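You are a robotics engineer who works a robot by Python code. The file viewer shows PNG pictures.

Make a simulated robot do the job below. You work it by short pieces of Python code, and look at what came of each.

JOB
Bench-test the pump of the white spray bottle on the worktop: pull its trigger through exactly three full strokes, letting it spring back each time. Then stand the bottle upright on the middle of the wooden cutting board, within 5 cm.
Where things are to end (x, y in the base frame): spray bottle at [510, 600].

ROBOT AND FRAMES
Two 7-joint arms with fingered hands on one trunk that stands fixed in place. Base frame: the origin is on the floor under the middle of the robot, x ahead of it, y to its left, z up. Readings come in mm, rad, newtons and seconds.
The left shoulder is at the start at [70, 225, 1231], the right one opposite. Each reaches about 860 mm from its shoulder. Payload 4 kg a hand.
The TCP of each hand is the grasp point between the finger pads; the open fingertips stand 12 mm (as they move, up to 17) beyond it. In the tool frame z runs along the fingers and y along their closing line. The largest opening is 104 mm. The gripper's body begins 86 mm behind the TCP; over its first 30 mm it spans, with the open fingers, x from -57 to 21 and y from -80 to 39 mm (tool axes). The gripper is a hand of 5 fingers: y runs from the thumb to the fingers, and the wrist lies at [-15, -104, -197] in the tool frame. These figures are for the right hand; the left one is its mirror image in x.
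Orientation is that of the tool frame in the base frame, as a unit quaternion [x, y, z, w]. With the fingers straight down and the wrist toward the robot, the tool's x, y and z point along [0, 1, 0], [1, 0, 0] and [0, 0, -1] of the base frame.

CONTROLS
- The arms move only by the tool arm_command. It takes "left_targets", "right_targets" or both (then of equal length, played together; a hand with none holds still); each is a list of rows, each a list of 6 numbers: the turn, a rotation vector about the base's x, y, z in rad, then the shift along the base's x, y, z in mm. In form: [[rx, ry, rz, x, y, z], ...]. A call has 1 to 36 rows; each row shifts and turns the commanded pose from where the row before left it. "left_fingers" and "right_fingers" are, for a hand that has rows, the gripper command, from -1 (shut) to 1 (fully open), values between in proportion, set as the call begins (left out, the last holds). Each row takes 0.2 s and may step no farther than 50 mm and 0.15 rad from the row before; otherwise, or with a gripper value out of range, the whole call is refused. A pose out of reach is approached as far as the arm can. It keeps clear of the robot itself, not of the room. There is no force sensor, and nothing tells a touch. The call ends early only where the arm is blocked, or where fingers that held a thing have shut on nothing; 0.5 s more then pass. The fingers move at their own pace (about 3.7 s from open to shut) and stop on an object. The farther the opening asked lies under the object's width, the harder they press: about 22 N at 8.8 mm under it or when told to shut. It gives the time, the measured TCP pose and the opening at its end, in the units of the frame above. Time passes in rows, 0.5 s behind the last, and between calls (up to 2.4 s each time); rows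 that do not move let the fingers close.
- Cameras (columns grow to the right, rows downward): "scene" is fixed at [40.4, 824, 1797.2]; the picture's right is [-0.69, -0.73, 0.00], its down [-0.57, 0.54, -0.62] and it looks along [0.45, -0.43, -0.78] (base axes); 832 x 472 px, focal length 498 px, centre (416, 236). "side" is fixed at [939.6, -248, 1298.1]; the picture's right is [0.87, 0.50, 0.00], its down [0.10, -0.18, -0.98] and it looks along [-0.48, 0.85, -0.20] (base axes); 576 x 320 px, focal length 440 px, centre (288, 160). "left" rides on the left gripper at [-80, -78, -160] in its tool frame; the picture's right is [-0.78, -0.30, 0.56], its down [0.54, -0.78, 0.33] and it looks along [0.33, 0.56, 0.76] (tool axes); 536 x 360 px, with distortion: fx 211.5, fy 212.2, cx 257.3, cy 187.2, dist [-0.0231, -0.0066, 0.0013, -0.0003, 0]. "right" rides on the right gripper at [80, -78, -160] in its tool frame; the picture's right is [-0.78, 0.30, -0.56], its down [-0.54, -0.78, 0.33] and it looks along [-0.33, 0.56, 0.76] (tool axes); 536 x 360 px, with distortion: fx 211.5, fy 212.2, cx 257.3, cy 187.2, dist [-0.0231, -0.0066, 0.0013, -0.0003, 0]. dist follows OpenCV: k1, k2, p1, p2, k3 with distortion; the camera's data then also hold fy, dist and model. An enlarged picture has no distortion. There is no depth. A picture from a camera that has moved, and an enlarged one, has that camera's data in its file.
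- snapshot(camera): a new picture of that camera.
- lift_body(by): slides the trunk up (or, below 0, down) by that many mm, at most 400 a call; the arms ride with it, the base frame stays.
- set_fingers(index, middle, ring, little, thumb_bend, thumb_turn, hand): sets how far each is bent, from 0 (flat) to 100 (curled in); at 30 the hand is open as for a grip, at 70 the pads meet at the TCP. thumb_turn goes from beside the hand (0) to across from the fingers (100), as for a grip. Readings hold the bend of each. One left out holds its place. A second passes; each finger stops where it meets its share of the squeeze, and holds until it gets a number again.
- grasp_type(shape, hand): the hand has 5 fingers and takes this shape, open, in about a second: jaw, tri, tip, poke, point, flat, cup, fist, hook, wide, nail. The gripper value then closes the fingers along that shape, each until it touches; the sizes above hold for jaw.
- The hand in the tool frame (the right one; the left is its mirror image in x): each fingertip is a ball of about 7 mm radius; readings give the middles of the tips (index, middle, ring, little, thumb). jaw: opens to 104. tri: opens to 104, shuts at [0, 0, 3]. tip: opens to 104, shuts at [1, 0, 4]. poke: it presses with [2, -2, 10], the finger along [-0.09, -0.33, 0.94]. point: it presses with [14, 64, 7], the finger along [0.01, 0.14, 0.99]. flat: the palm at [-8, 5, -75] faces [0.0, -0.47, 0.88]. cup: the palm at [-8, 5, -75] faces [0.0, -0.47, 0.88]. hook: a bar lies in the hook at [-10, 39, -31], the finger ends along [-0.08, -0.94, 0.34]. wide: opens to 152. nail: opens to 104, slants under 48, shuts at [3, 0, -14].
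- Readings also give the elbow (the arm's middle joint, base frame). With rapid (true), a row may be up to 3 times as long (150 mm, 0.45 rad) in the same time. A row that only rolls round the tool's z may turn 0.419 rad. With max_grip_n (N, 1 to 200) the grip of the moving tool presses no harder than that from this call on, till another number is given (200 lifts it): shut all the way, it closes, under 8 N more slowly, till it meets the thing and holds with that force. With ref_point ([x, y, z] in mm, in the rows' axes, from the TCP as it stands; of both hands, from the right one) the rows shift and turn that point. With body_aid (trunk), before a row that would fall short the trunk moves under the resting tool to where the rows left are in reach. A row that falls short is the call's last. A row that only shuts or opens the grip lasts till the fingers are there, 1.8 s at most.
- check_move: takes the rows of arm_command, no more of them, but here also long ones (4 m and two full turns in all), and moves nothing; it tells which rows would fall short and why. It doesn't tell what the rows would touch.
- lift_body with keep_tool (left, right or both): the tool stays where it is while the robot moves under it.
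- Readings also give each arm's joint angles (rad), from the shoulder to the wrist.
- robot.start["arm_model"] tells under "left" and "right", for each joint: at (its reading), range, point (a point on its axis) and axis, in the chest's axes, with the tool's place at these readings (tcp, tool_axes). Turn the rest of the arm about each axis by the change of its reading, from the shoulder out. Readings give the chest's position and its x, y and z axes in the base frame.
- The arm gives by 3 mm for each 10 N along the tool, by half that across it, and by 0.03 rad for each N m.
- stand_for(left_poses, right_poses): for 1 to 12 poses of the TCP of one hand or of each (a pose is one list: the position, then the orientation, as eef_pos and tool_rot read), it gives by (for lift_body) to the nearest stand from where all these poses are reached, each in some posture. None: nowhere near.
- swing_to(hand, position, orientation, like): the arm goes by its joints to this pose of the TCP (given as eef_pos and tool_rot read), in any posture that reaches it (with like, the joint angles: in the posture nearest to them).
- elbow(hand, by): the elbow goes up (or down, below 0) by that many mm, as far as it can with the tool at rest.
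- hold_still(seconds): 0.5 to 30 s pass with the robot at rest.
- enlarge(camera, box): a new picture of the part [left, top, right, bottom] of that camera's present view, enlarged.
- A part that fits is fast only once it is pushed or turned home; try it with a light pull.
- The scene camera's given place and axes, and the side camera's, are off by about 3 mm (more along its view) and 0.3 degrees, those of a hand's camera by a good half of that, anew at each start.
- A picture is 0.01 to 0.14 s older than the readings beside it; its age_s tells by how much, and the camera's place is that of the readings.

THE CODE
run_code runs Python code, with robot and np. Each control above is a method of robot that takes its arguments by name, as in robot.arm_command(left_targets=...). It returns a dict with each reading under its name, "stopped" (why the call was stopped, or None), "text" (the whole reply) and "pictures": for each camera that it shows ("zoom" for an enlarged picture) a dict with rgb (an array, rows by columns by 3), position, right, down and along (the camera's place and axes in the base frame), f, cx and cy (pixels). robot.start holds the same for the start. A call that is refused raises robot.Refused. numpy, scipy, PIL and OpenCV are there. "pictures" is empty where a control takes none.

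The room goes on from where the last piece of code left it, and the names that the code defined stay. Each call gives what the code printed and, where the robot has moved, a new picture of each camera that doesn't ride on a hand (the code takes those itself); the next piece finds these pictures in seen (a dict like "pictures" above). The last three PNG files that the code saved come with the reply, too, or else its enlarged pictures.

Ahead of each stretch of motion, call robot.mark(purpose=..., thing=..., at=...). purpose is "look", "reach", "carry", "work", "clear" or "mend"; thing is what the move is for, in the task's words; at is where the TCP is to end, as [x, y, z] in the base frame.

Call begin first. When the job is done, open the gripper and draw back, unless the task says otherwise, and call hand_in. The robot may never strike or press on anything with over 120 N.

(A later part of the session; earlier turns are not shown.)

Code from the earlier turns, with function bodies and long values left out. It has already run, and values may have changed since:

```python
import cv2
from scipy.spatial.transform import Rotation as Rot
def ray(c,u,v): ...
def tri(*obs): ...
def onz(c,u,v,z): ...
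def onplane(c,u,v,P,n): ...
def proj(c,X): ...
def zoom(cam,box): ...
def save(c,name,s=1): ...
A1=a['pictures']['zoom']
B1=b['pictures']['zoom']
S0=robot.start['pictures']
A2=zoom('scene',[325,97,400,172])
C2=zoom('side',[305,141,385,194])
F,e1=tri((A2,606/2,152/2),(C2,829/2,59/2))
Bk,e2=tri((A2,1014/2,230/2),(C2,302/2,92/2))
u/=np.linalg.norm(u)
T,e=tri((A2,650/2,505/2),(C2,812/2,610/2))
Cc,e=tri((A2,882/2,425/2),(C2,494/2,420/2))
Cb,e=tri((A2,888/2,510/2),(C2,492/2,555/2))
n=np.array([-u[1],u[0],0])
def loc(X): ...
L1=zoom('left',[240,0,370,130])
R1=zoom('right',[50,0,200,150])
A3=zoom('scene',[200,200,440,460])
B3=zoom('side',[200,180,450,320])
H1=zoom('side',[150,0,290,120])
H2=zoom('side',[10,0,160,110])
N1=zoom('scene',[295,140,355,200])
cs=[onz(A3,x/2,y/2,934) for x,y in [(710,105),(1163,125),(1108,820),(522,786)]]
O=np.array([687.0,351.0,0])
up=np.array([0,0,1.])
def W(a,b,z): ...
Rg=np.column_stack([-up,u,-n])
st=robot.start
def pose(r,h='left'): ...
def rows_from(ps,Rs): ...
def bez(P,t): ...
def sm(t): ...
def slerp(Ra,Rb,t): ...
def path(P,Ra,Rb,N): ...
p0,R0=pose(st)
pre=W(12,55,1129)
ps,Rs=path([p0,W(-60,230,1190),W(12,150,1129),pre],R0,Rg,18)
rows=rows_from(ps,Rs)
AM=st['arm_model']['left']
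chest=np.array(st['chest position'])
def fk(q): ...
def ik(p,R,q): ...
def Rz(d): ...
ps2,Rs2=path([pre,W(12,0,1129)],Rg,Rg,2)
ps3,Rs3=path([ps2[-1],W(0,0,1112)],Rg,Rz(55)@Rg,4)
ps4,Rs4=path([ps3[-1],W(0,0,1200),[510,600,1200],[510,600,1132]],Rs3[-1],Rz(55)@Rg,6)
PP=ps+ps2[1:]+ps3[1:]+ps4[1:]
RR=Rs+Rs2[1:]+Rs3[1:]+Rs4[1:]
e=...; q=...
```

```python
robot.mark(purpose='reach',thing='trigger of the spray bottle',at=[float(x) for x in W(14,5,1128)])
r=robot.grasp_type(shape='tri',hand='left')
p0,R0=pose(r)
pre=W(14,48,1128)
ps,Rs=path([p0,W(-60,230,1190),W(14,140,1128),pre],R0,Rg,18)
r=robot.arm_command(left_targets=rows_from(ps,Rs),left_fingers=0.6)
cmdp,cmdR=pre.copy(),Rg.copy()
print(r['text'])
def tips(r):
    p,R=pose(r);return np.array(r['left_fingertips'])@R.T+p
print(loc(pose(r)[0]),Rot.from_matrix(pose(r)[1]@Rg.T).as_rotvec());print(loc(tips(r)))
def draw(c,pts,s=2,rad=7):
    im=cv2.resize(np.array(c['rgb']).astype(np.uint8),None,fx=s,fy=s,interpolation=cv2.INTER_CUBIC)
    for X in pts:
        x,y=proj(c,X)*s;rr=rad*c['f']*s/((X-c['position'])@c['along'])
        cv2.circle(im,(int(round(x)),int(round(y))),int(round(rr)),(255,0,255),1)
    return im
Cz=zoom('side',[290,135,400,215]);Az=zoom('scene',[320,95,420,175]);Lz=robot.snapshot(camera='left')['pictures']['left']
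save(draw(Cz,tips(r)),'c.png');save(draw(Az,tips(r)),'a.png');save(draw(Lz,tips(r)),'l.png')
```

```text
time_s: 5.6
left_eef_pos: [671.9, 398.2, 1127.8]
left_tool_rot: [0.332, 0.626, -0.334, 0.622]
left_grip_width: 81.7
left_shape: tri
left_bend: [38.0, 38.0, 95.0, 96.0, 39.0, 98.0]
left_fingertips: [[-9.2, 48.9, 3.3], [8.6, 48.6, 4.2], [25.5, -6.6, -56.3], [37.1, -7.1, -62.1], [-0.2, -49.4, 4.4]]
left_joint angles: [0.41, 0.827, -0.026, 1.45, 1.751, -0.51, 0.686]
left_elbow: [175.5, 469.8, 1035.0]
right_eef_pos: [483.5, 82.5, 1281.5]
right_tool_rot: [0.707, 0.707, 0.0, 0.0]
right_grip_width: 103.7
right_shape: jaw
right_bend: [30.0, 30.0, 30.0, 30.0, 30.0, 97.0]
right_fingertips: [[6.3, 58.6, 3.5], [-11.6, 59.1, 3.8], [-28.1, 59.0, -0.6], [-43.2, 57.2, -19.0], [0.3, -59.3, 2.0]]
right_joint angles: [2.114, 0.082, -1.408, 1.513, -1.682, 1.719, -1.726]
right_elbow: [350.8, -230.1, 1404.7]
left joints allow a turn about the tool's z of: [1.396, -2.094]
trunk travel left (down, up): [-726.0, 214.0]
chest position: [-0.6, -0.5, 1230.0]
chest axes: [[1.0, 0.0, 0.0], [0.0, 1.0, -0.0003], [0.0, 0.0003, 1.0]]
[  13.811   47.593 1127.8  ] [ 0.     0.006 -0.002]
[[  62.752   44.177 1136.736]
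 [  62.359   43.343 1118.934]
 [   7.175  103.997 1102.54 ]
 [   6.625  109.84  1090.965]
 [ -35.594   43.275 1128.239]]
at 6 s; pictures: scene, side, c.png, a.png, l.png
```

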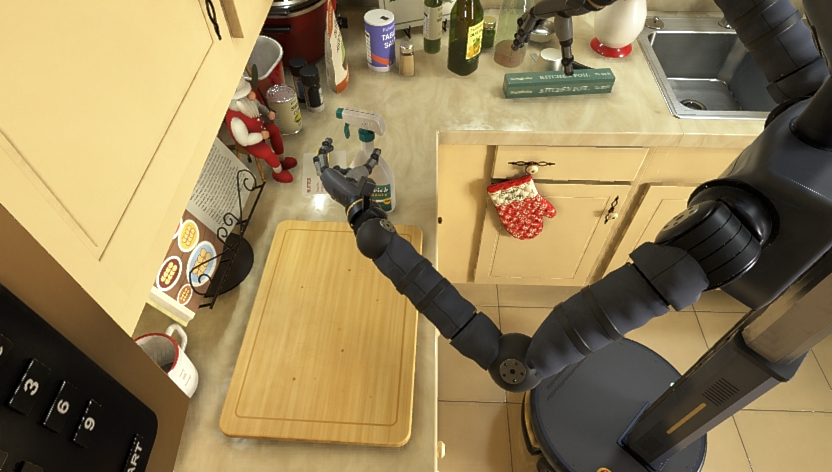

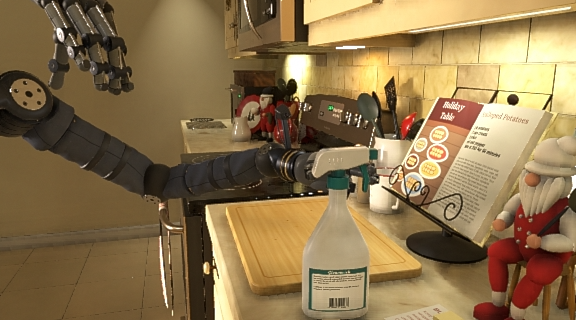

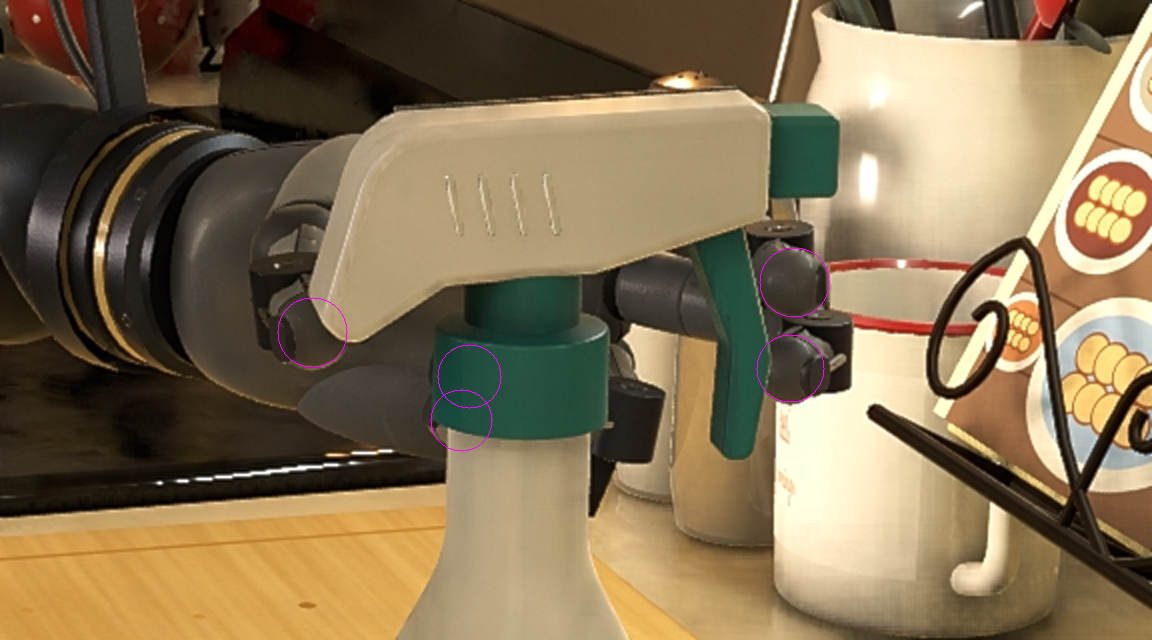

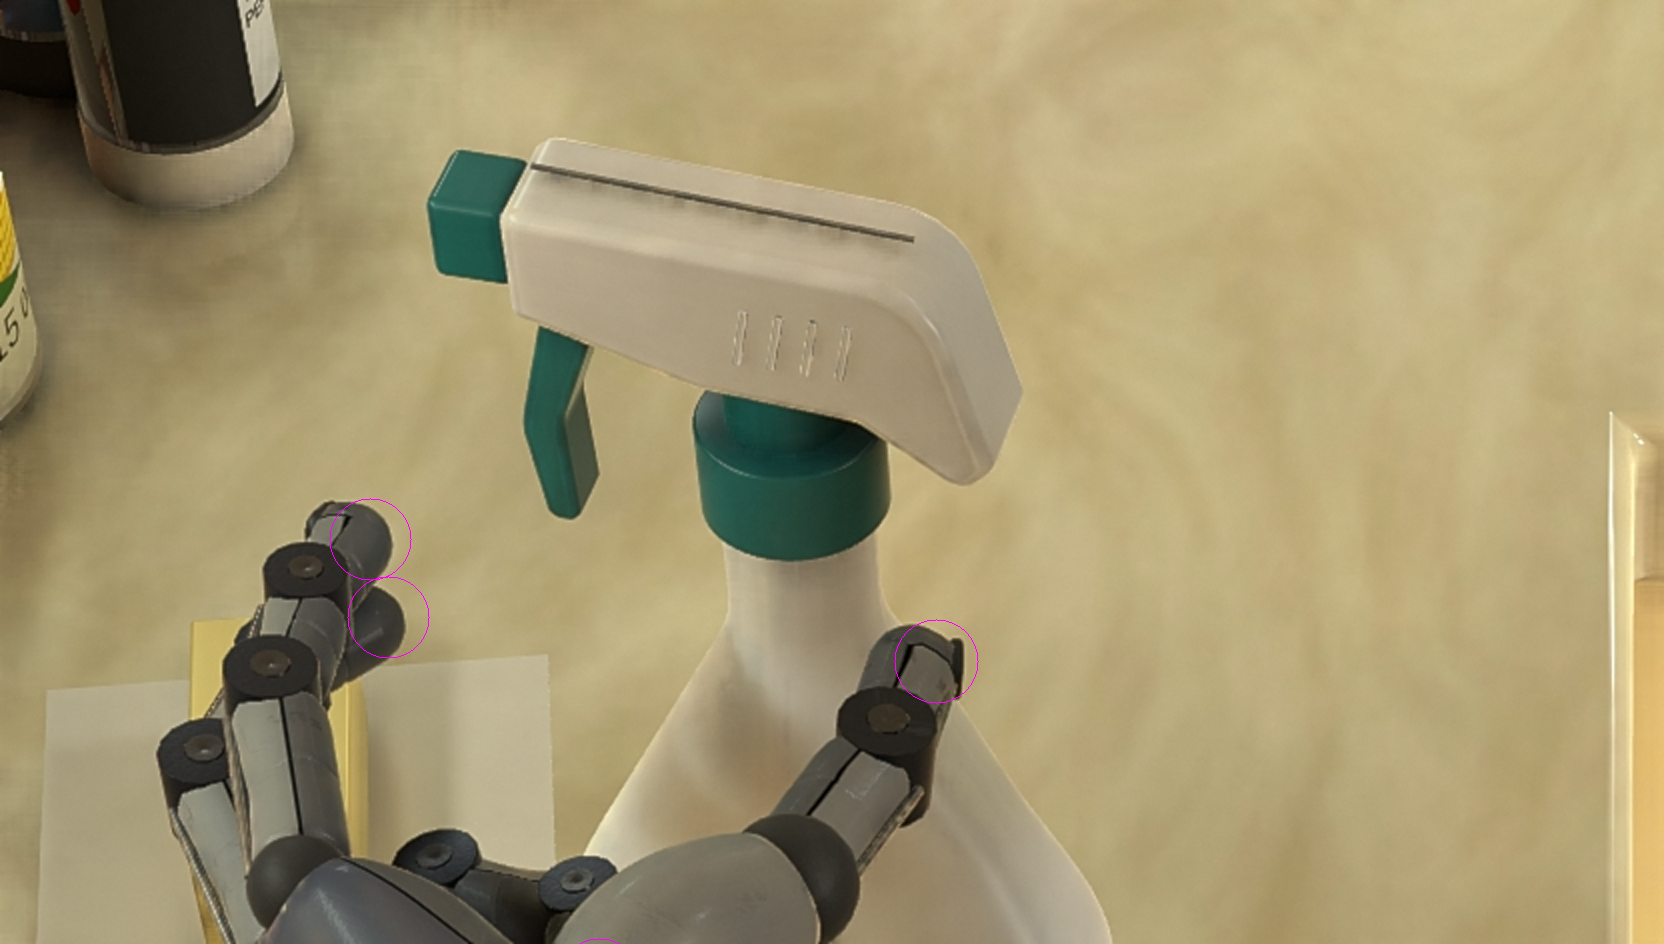

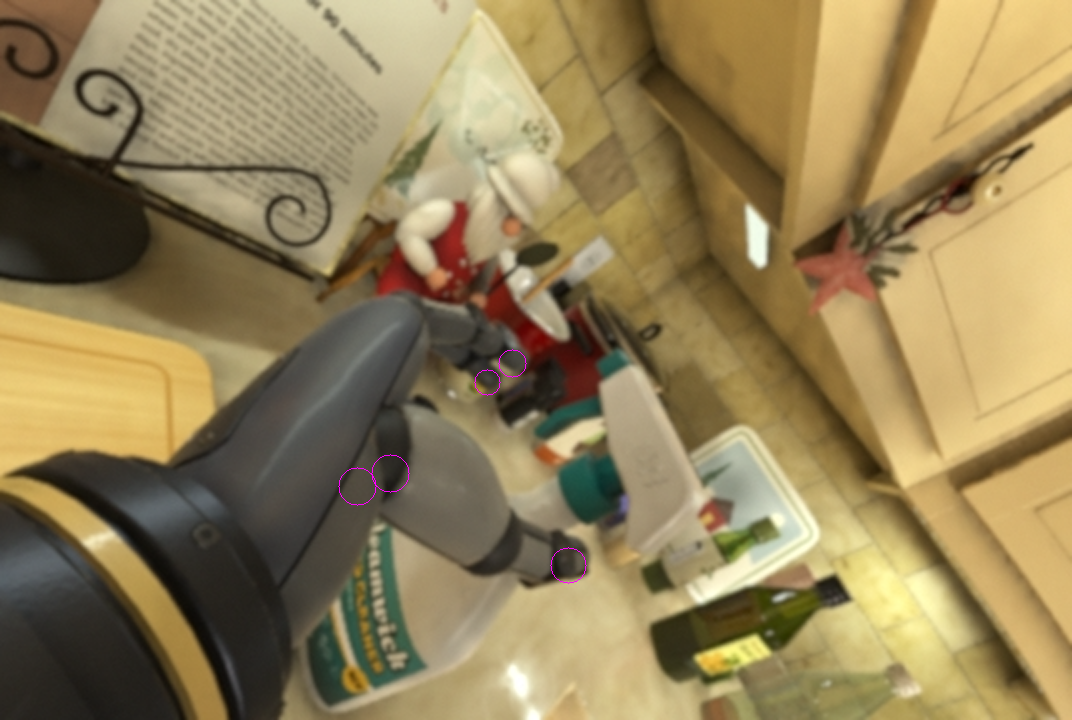

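```python
offA=np.array([-22,7])/2/Az['f'];offC=np.array([1.3,1.3])/2/Cz['f']
def cor(c,off):
    d=dict(c);d['cx']=c['cx']+off[0]*c['f'];d['cy']=c['cy']+off[1]*c['f'];return d
a2,c2=cor(A2,offA),cor(C2,offC)
for nm,pa,pc in [('F',(606,152),(829,59)),('B',(1014,230),(302,92)),('T',(650,505),(812,610)),('ct',(882,425),(494,420)),('cb',(888,510),(492,555))]:
    X,e=tri((a2,pa[0]/2,pa[1]/2),(c2,pc[0]/2,pc[1]/2));print(nm,X,loc(X),e)
print('side cam, near faces')
for nm,(x,y),off in [('tail low',(238,444),-14),('tail root',(385,358),-14),('under front',(610,338),-14),('head front low',(862,258),-14),('trig root',(829,272),-6),('knee f',(868,462),-6),('tip f',(841,616),-6),('tip b',(803,618),-6),('tip b far',(779,592),6),('knee b',(808,462),-6),('knee b far',(788,445),6)]:
    print(nm,loc(onplane(c2,x/2,y/2,O+off*n,n)))
print('scene cam')
for nm,(x,y),off in [('knee f',(599,428),6),('tip f',(626,522),6),('tip b',(656,526),6),('tip b far',(678,482),-6),('knee b',(643,422),6),('tail low',(1068,491),14)]:
    print(nm,loc(onplane(a2,x/2,y/2,O+off*n,n)))
az=cor(Az,offA);p,R=pose(r)
for nm,(x,y),z in [('ring PIP',(434,855),1109),('ring DIP',(577,879),1110),('thumb IP',(886,719),1138),('idx DIP',(305,567),1146),('idx PIP',(270,663),1148),('mid PIP',(203,746),1128)]:
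    print(nm,R.T@(onz(az,x/2,y/2,z)-p))
Lz=zoom('left',[200,140,390,310]);save(draw(Lz,tips(r),3),'l.png')
```

```text
F [ 720.062  371.891 1185.318] [  39.094   -1.116 1185.318] [0.2, 0.2]
B [ 665.358  335.294 1181.918] [ -26.724   -0.955 1181.918] [0.0, 0.0]
T [ 720.272  372.383 1114.529] [  39.542   -0.825 1114.529] [0.1, 0.1]
ct [ 685.481  349.637 1139.67 ] [  -2.021   -0.284 1139.67 ] [0.3, 0.3]
cb [ 685.547  349.969 1122.161] [  -1.781   -0.045 1122.161] [0.3, 0.3]
side cam, near faces
tail low [ -35.912  -14.    1140.762]
tail root [ -18.006  -14.    1151.225]
under front [   9.702  -14.    1153.256]
head front low [  40.624  -14.    1162.761]
trig root [  38.657   -6.    1159.319]
knee f [  44.493   -6.    1134.968]
tip f [  41.807   -6.    1115.093]
tip b [  36.969   -6.    1114.935]
tip b far [  36.802    6.    1114.968]
knee b [  36.884   -6.    1135.11 ]
knee b far [  37.292    6.    1134.29 ]
scene cam
knee f [  43.875    6.    1135.513]
tip f [  41.448    6.    1116.329]
tip b [  36.281    6.    1116.458]
tip b far [  36.32    -6.    1115.854]
knee b [  36.131    6.    1138.165]
tail low [ -37.432   14.    1144.213]
ring PIP [ 18.817  23.67  -37.793]
ring DIP [ 17.953  -1.923 -38.914]
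thumb IP [ -9.864 -51.825 -18.907]
idx DIP [-18.407  49.481 -13.168]
idx PIP [-20.297  46.225 -38.899]
mid PIP [ -0.366  60.65  -40.107]
at 6 s; pictures: l.png
```

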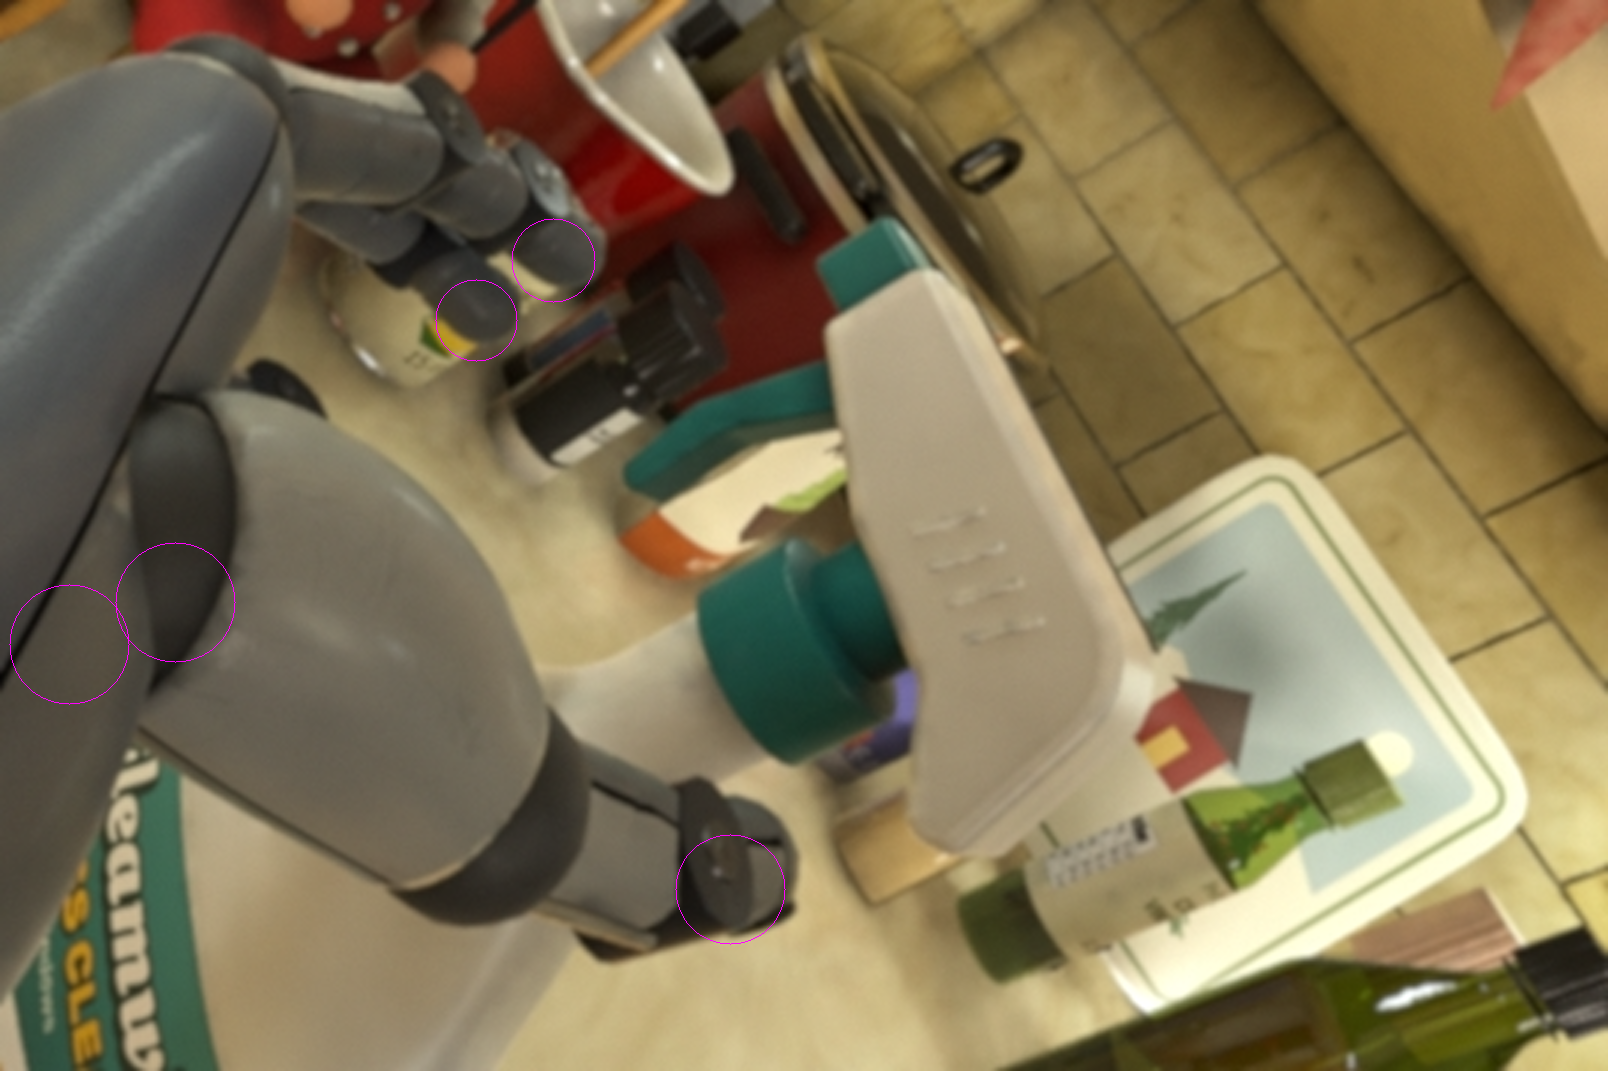

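```python
tgt=W(15.3,3,1129.6)
ps,Rs=path([cmdp,W(12,25,1129),W(12,4,1129.6),tgt],cmdR,Rg,7)
r=robot.arm_command(left_targets=rows_from(ps,Rs),left_fingers=0.33)
cmdp=tgt.copy()
def rep(r):
    print('t',r['time_s'],'stopped',r['stopped'],'w',r['left_grip_width'],'bend',r['left_bend'])
    print('tcp',loc(pose(r)[0]),Rot.from_matrix(pose(r)[1]@cmdR.T).as_rotvec());print(loc(tips(r))[[0,1,4]]);print(r['left_fingertips'])
def look(r,tag=''):
    Cz=cor(zoom('side',[305,141,395,201]),offC);Az=cor(zoom('scene',[325,97,400,172]),offA);Lz=zoom('left',[200,140,350,300])
    save(draw(Cz,tips(r)[[0,1,4]]),'c'+tag+'.png');save(draw(Az,tips(r)[[0,1,4]],1.5),'a'+tag+'.png');save(draw(Lz,[],2),'l'+tag+'.png')
    return Cz,Az,Lz
rep(r);V0=look(r,'0')
```

```text
t 7.5 stopped None w 70.0 bend [43.0, 43.0, 95.0, 96.0, 43.0, 99.0]
tcp [  15.289    1.768 1130.6  ] [ 0.003  0.006 -0.002]
[[  56.609   -2.082 1139.039]
 [  57.751   -2.88  1122.23 ]
 [ -27.018   -1.131 1130.422]]
[[-8.6, 41.3, 3.7], [8.2, 42.5, 4.6], [25.1, -7.0, -55.6], [36.1, -8.7, -62.0], [0.3, -42.3, 3.0]]
at 7 s; pictures: scene, side, c0.png, a0.png, l0.png
```

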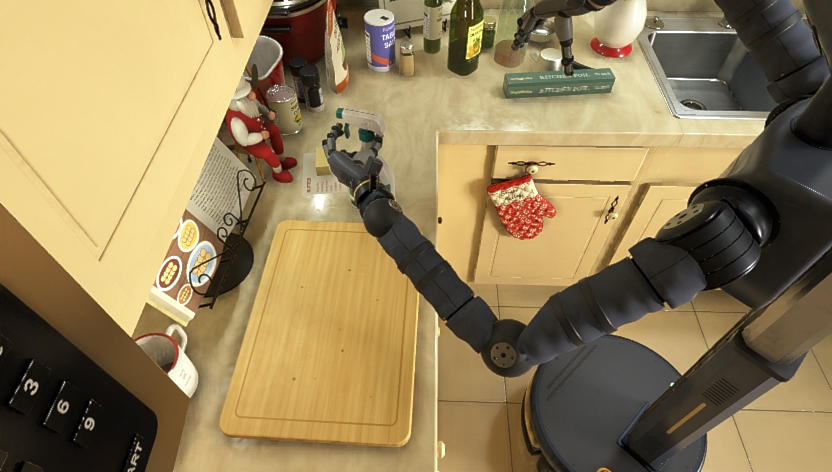

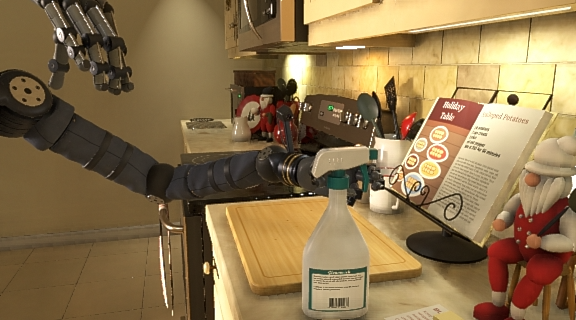

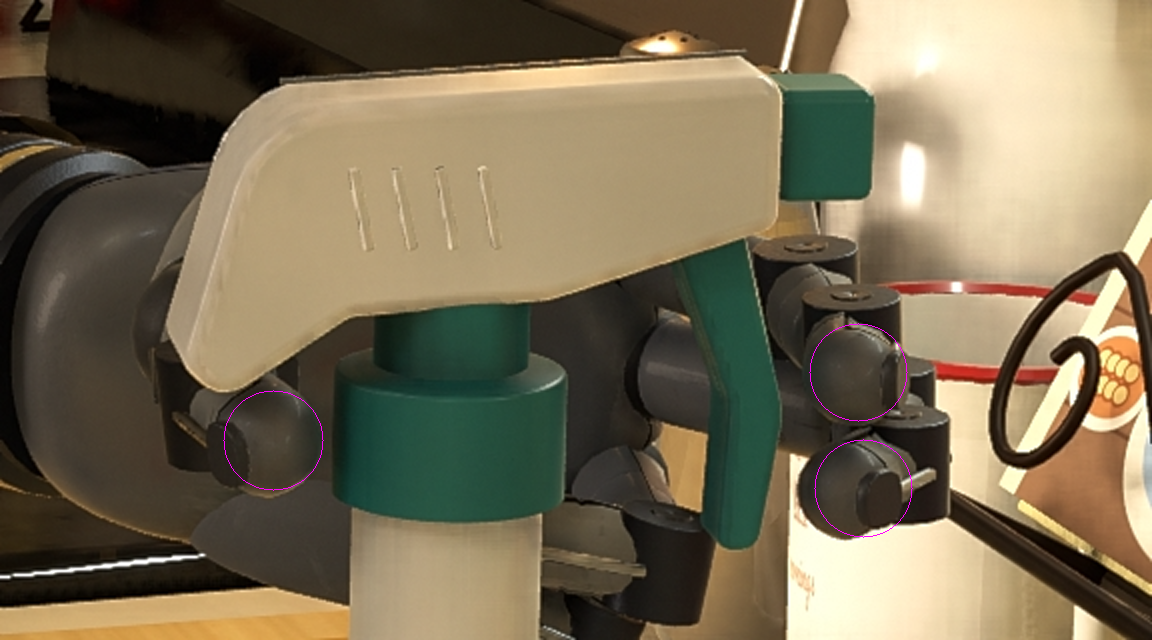

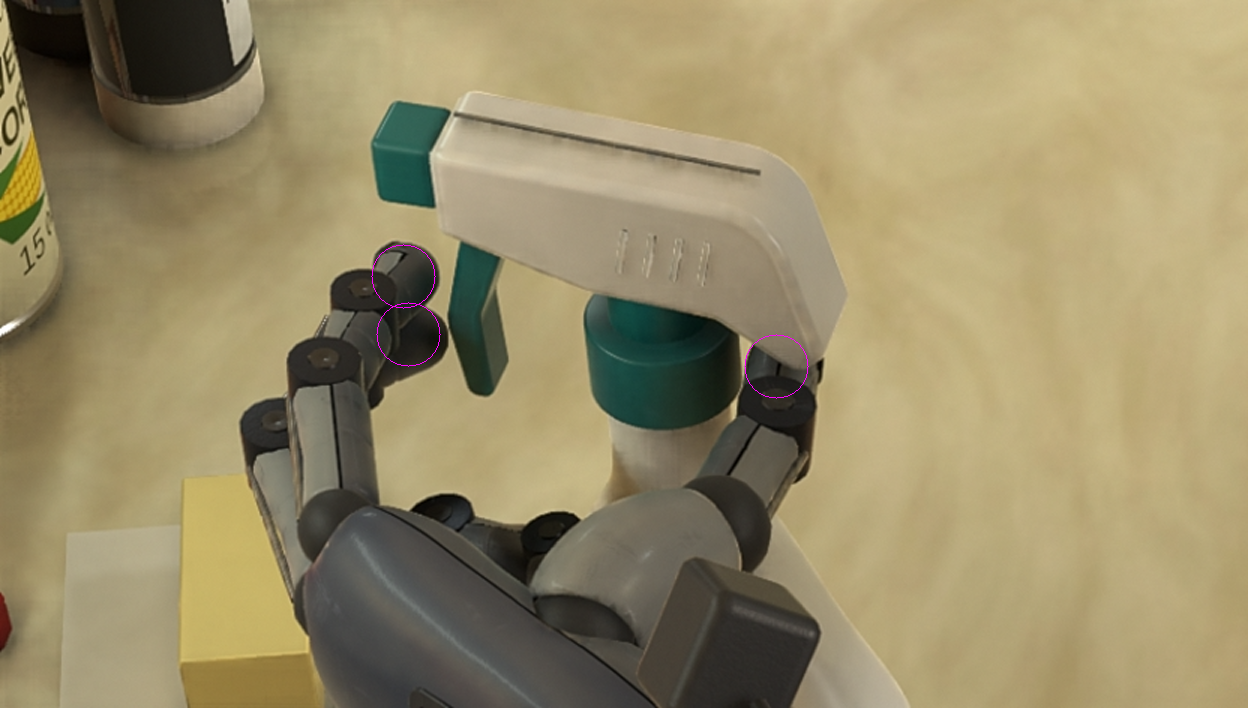

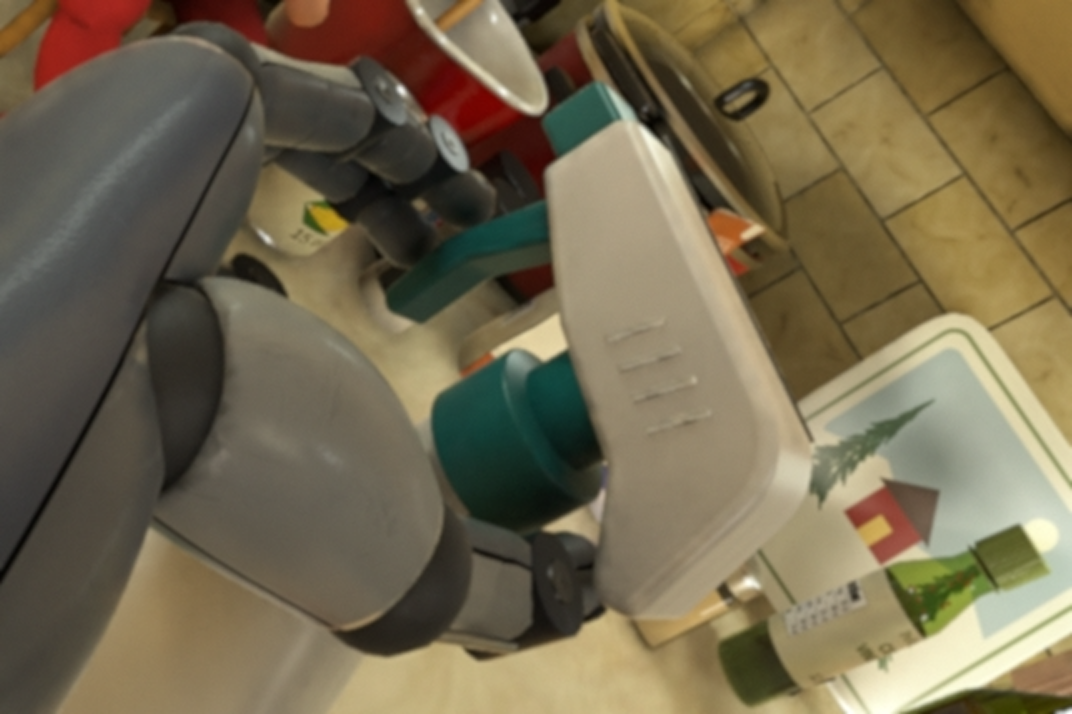

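```python
robot.mark(purpose='work',thing='trigger of the spray bottle',at=[float(x) for x in cmdp])
r=robot.set_fingers(index=62,middle=69,thumb_bend=46,hand='left')
print(r['text'][:600]);rep(r);V1=look(r,'1')
```

```text
time_s: 9.4
left_eef_pos: [698.6, 360.9, 1130.4]
left_tool_rot: [0.332, 0.627, -0.333, 0.621]
left_grip_width: 53.6
left_shape: fingers
left_bend: [52.0, 55.0, 95.0, 96.0, 49.0, 99.0]
left_fingertips: [[-6.4, 28.9, 5.8], [13.0, 24.6, 7.5], [25.1, -7.0, -55.6], [36.1, -8.7, -62.0], [-0.8, -38.5, 3.0]]
left_joint angles: [0.511, 0.803, -0.173, 1.445, 1.63, -0.429, 0.812]
left_elbow: [204.0, 459.0, 1039.8]
right_eef_pos: [484.0, 83.3, 1282.4]
right_tool_rot: [0.707, 0.707, -0.001, -0.001]
right_grip_width: 103.7
right_shape: jaw
right_bend: [30.0, 30.0, 30.0, 30.0, 30.0, 97.0]
right_fingertips: [
t 9.4 stopped None w 53.6 bend [52.0, 55.0, 95.0, 96.0, 49.0, 99.0]
tcp [  15.151    1.741 1130.4  ] [ 0.003  0.008 -0.   ]
[[  44.081   -4.114 1136.609]
 [  39.679   -5.68  1117.22 ]
 [ -23.346   -1.248 1131.381]]
[[-6.4, 28.9, 5.8], [13.0, 24.6, 7.5], [25.1, -7.0, -55.6], [36.1, -8.7, -62.0], [-0.8, -38.5, 3.0]]
at 10 s; pictures: scene, side, c1.png, a1.png, l1.png
```

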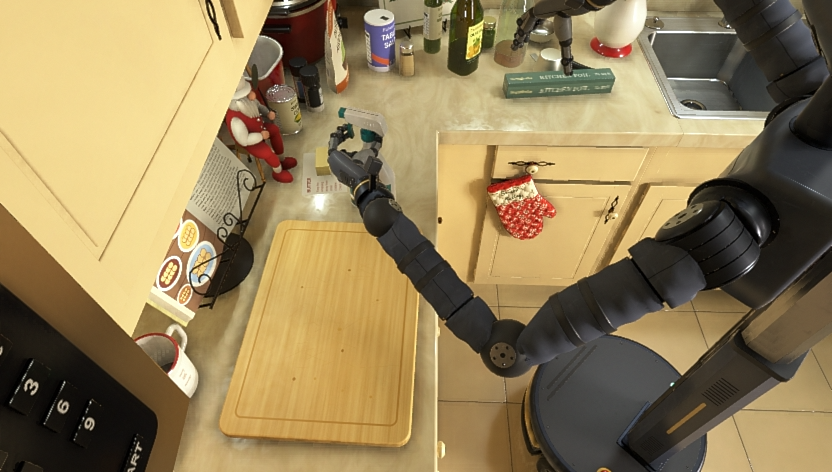

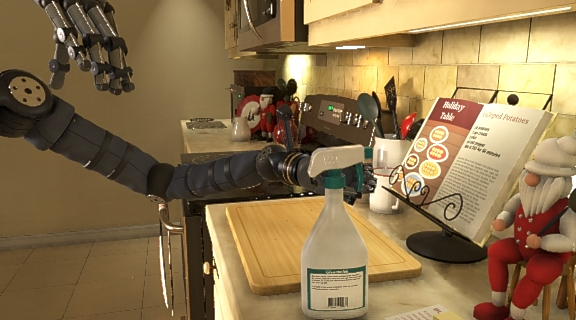

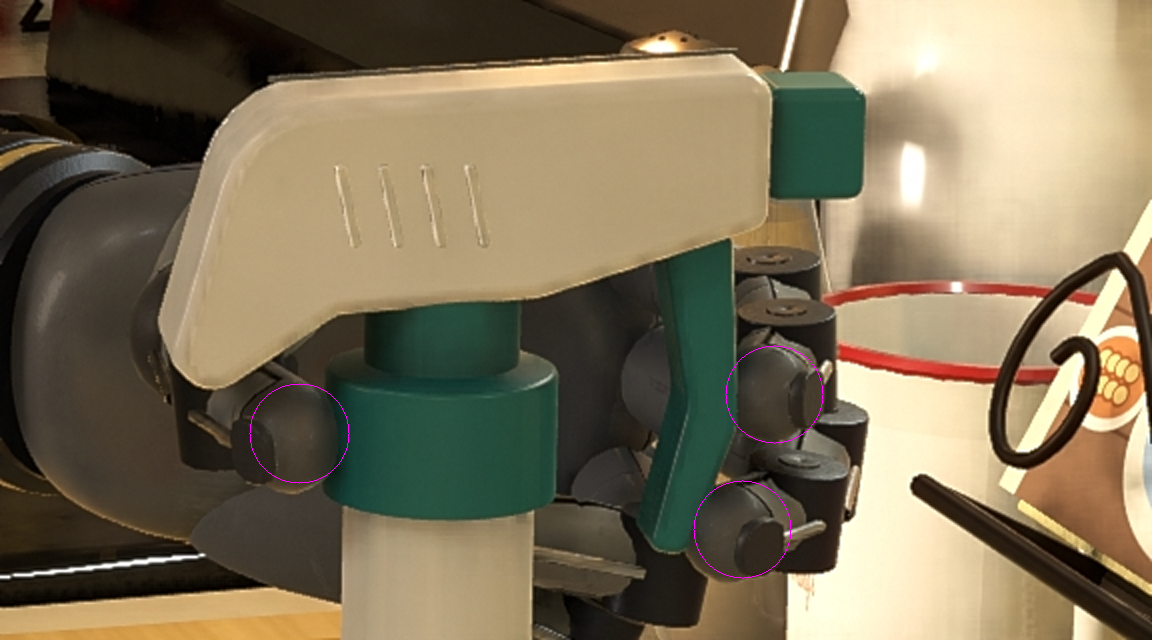

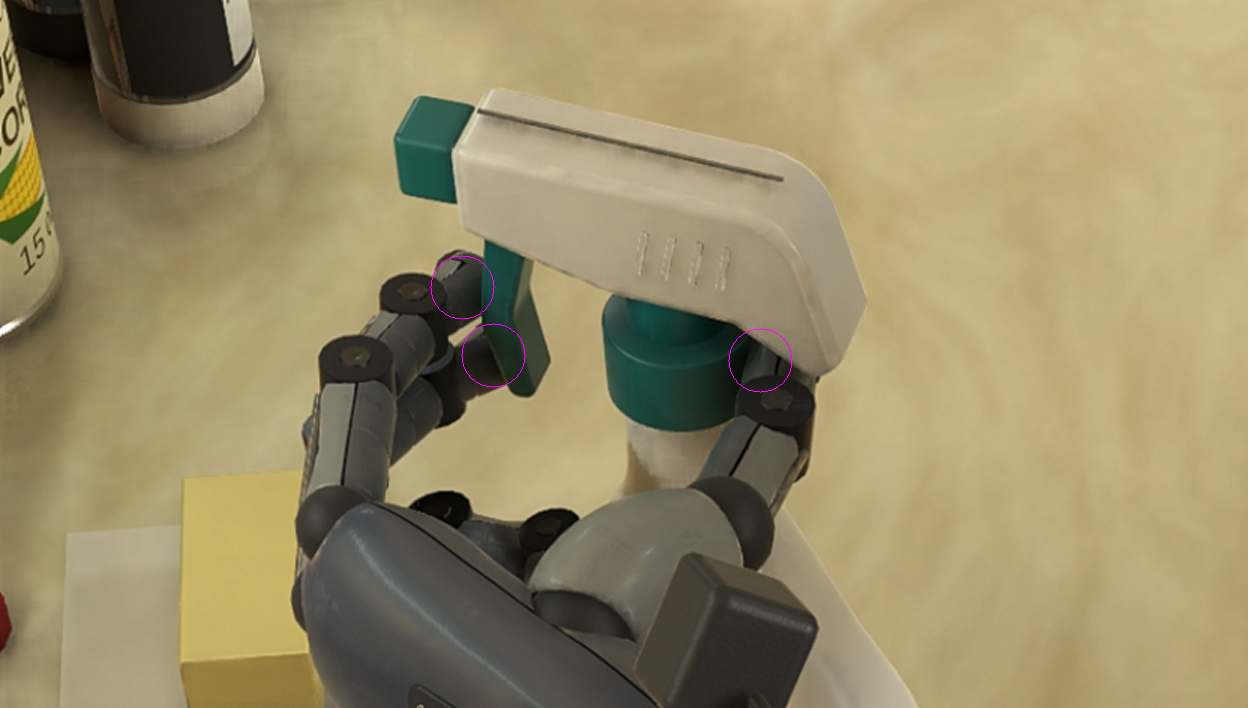

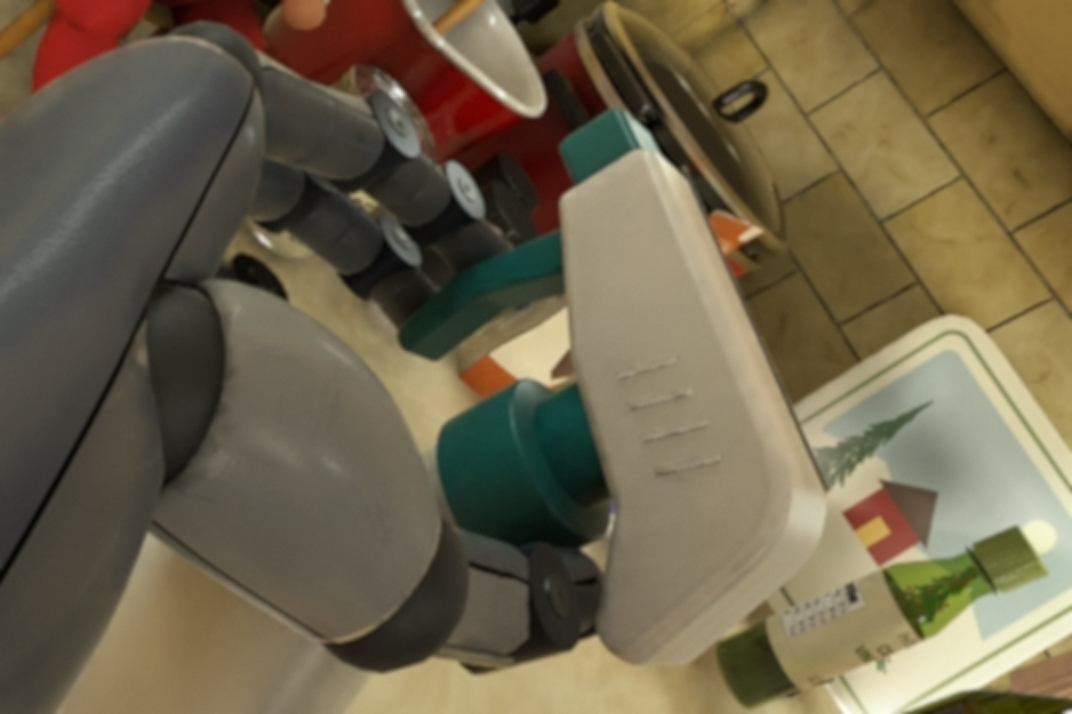

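```python
s=robot.snapshot(camera='side');print(s.keys());print(s['text'][:800])
V1b=look(s if 'left_fingertips' in s else r,'1')
```

```text
dict_keys(['stopped', 'text', 'taken', 'pictures'])
taken
at 10 s; pictures: c1.png, a1.png, l1.png
```

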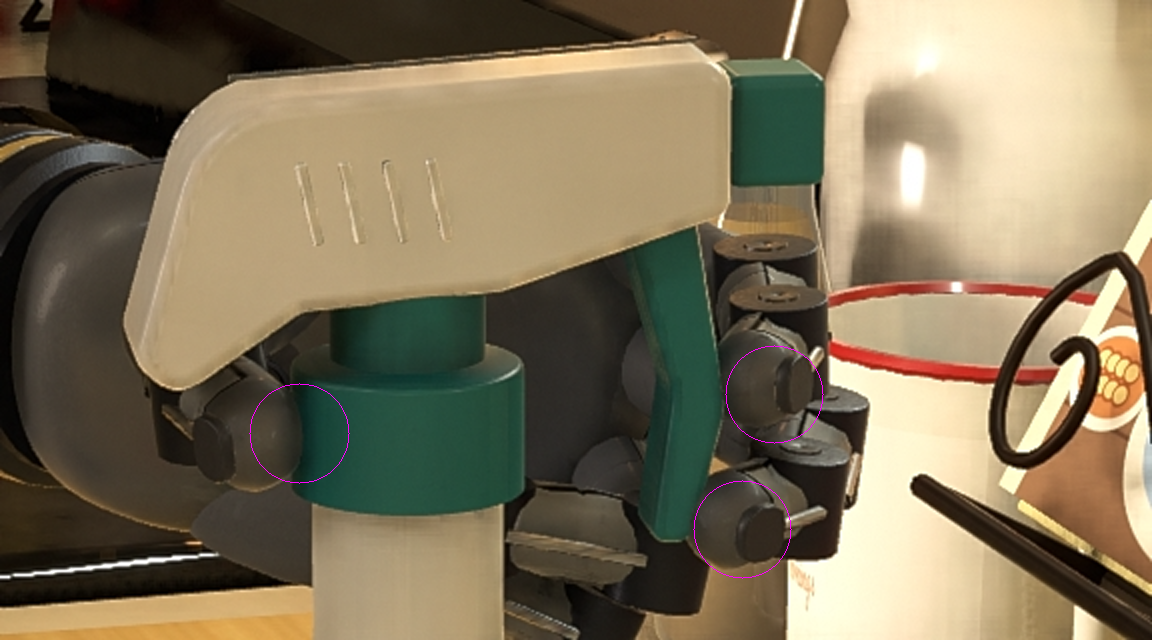

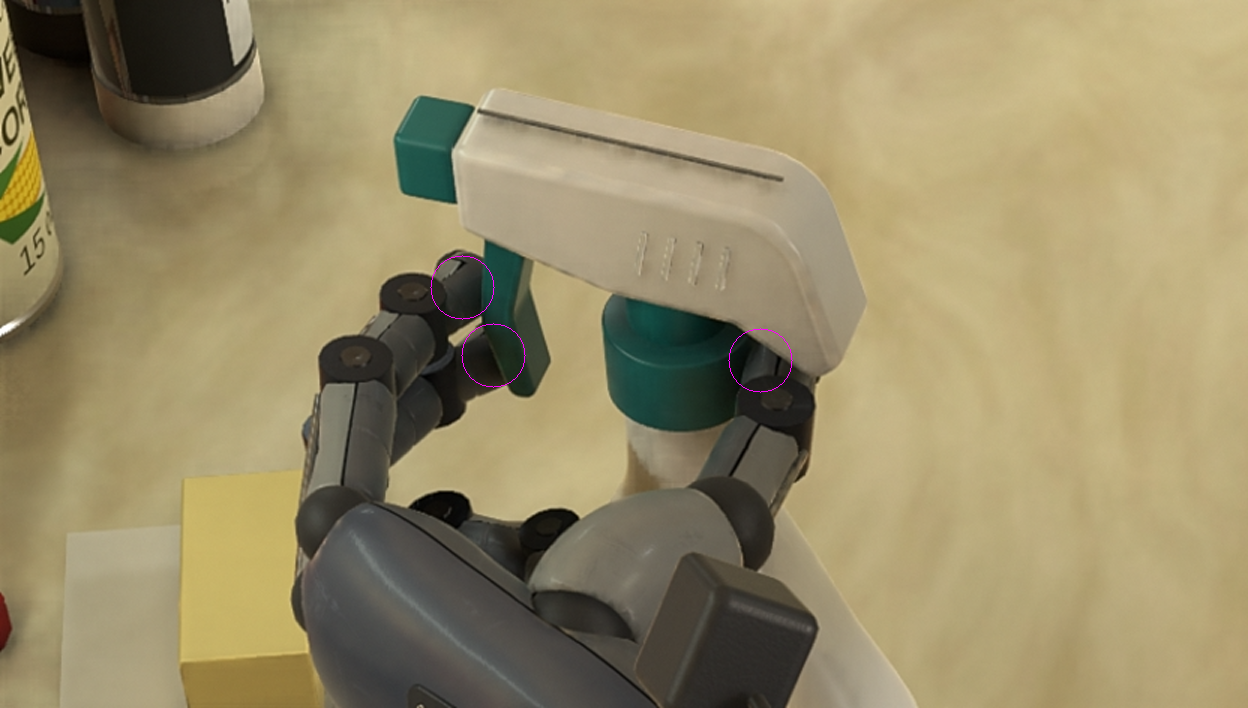

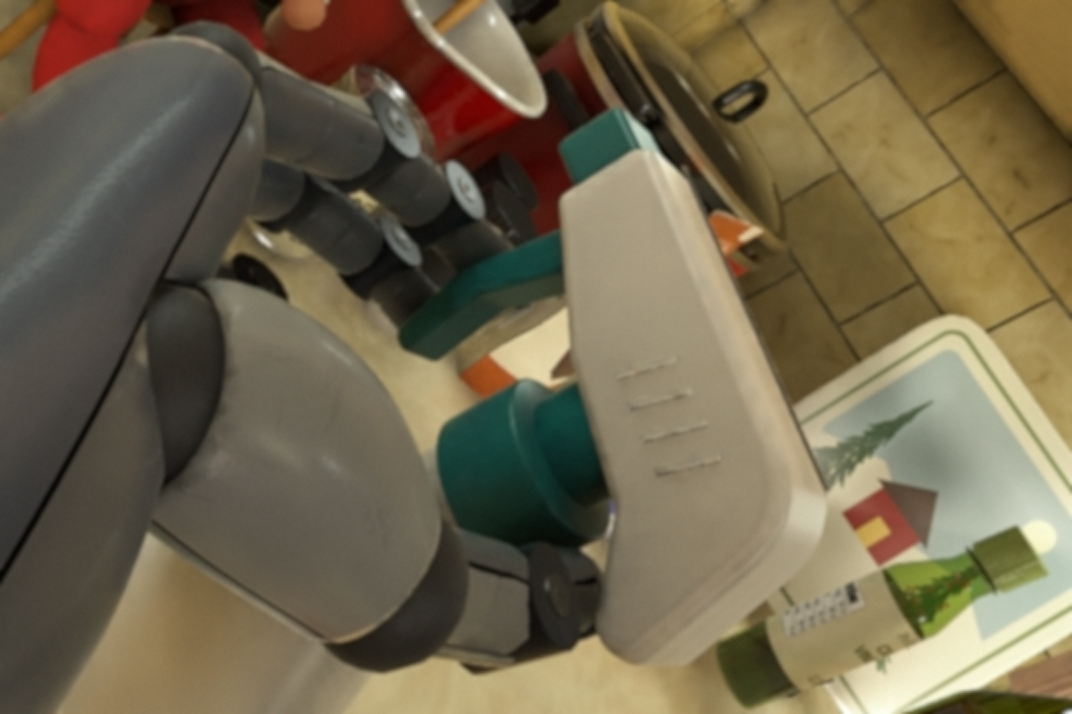

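```python
r=robot.hold_still(seconds=0.5)
rep(r);V1c=look(r,'1')
```

```text
t 10.0 stopped None w 53.9 bend [54.0, 56.0, 95.0, 96.0, 44.0, 100.0]
tcp [  14.042    1.884 1130.2  ] [ 0.     0.009 -0.   ]
[[  41.492   -3.665 1136.858]
 [  36.34    -5.255 1117.288]
 [ -26.861   -2.597 1130.292]]
[[-6.9, 27.4, 5.5], [12.7, 22.4, 7.2], [25.1, -7.0, -55.6], [36.1, -8.7, -62.0], [0.2, -40.9, 4.5]]
at 11 s; pictures: scene, side, c1.png, a1.png, l1.png
```

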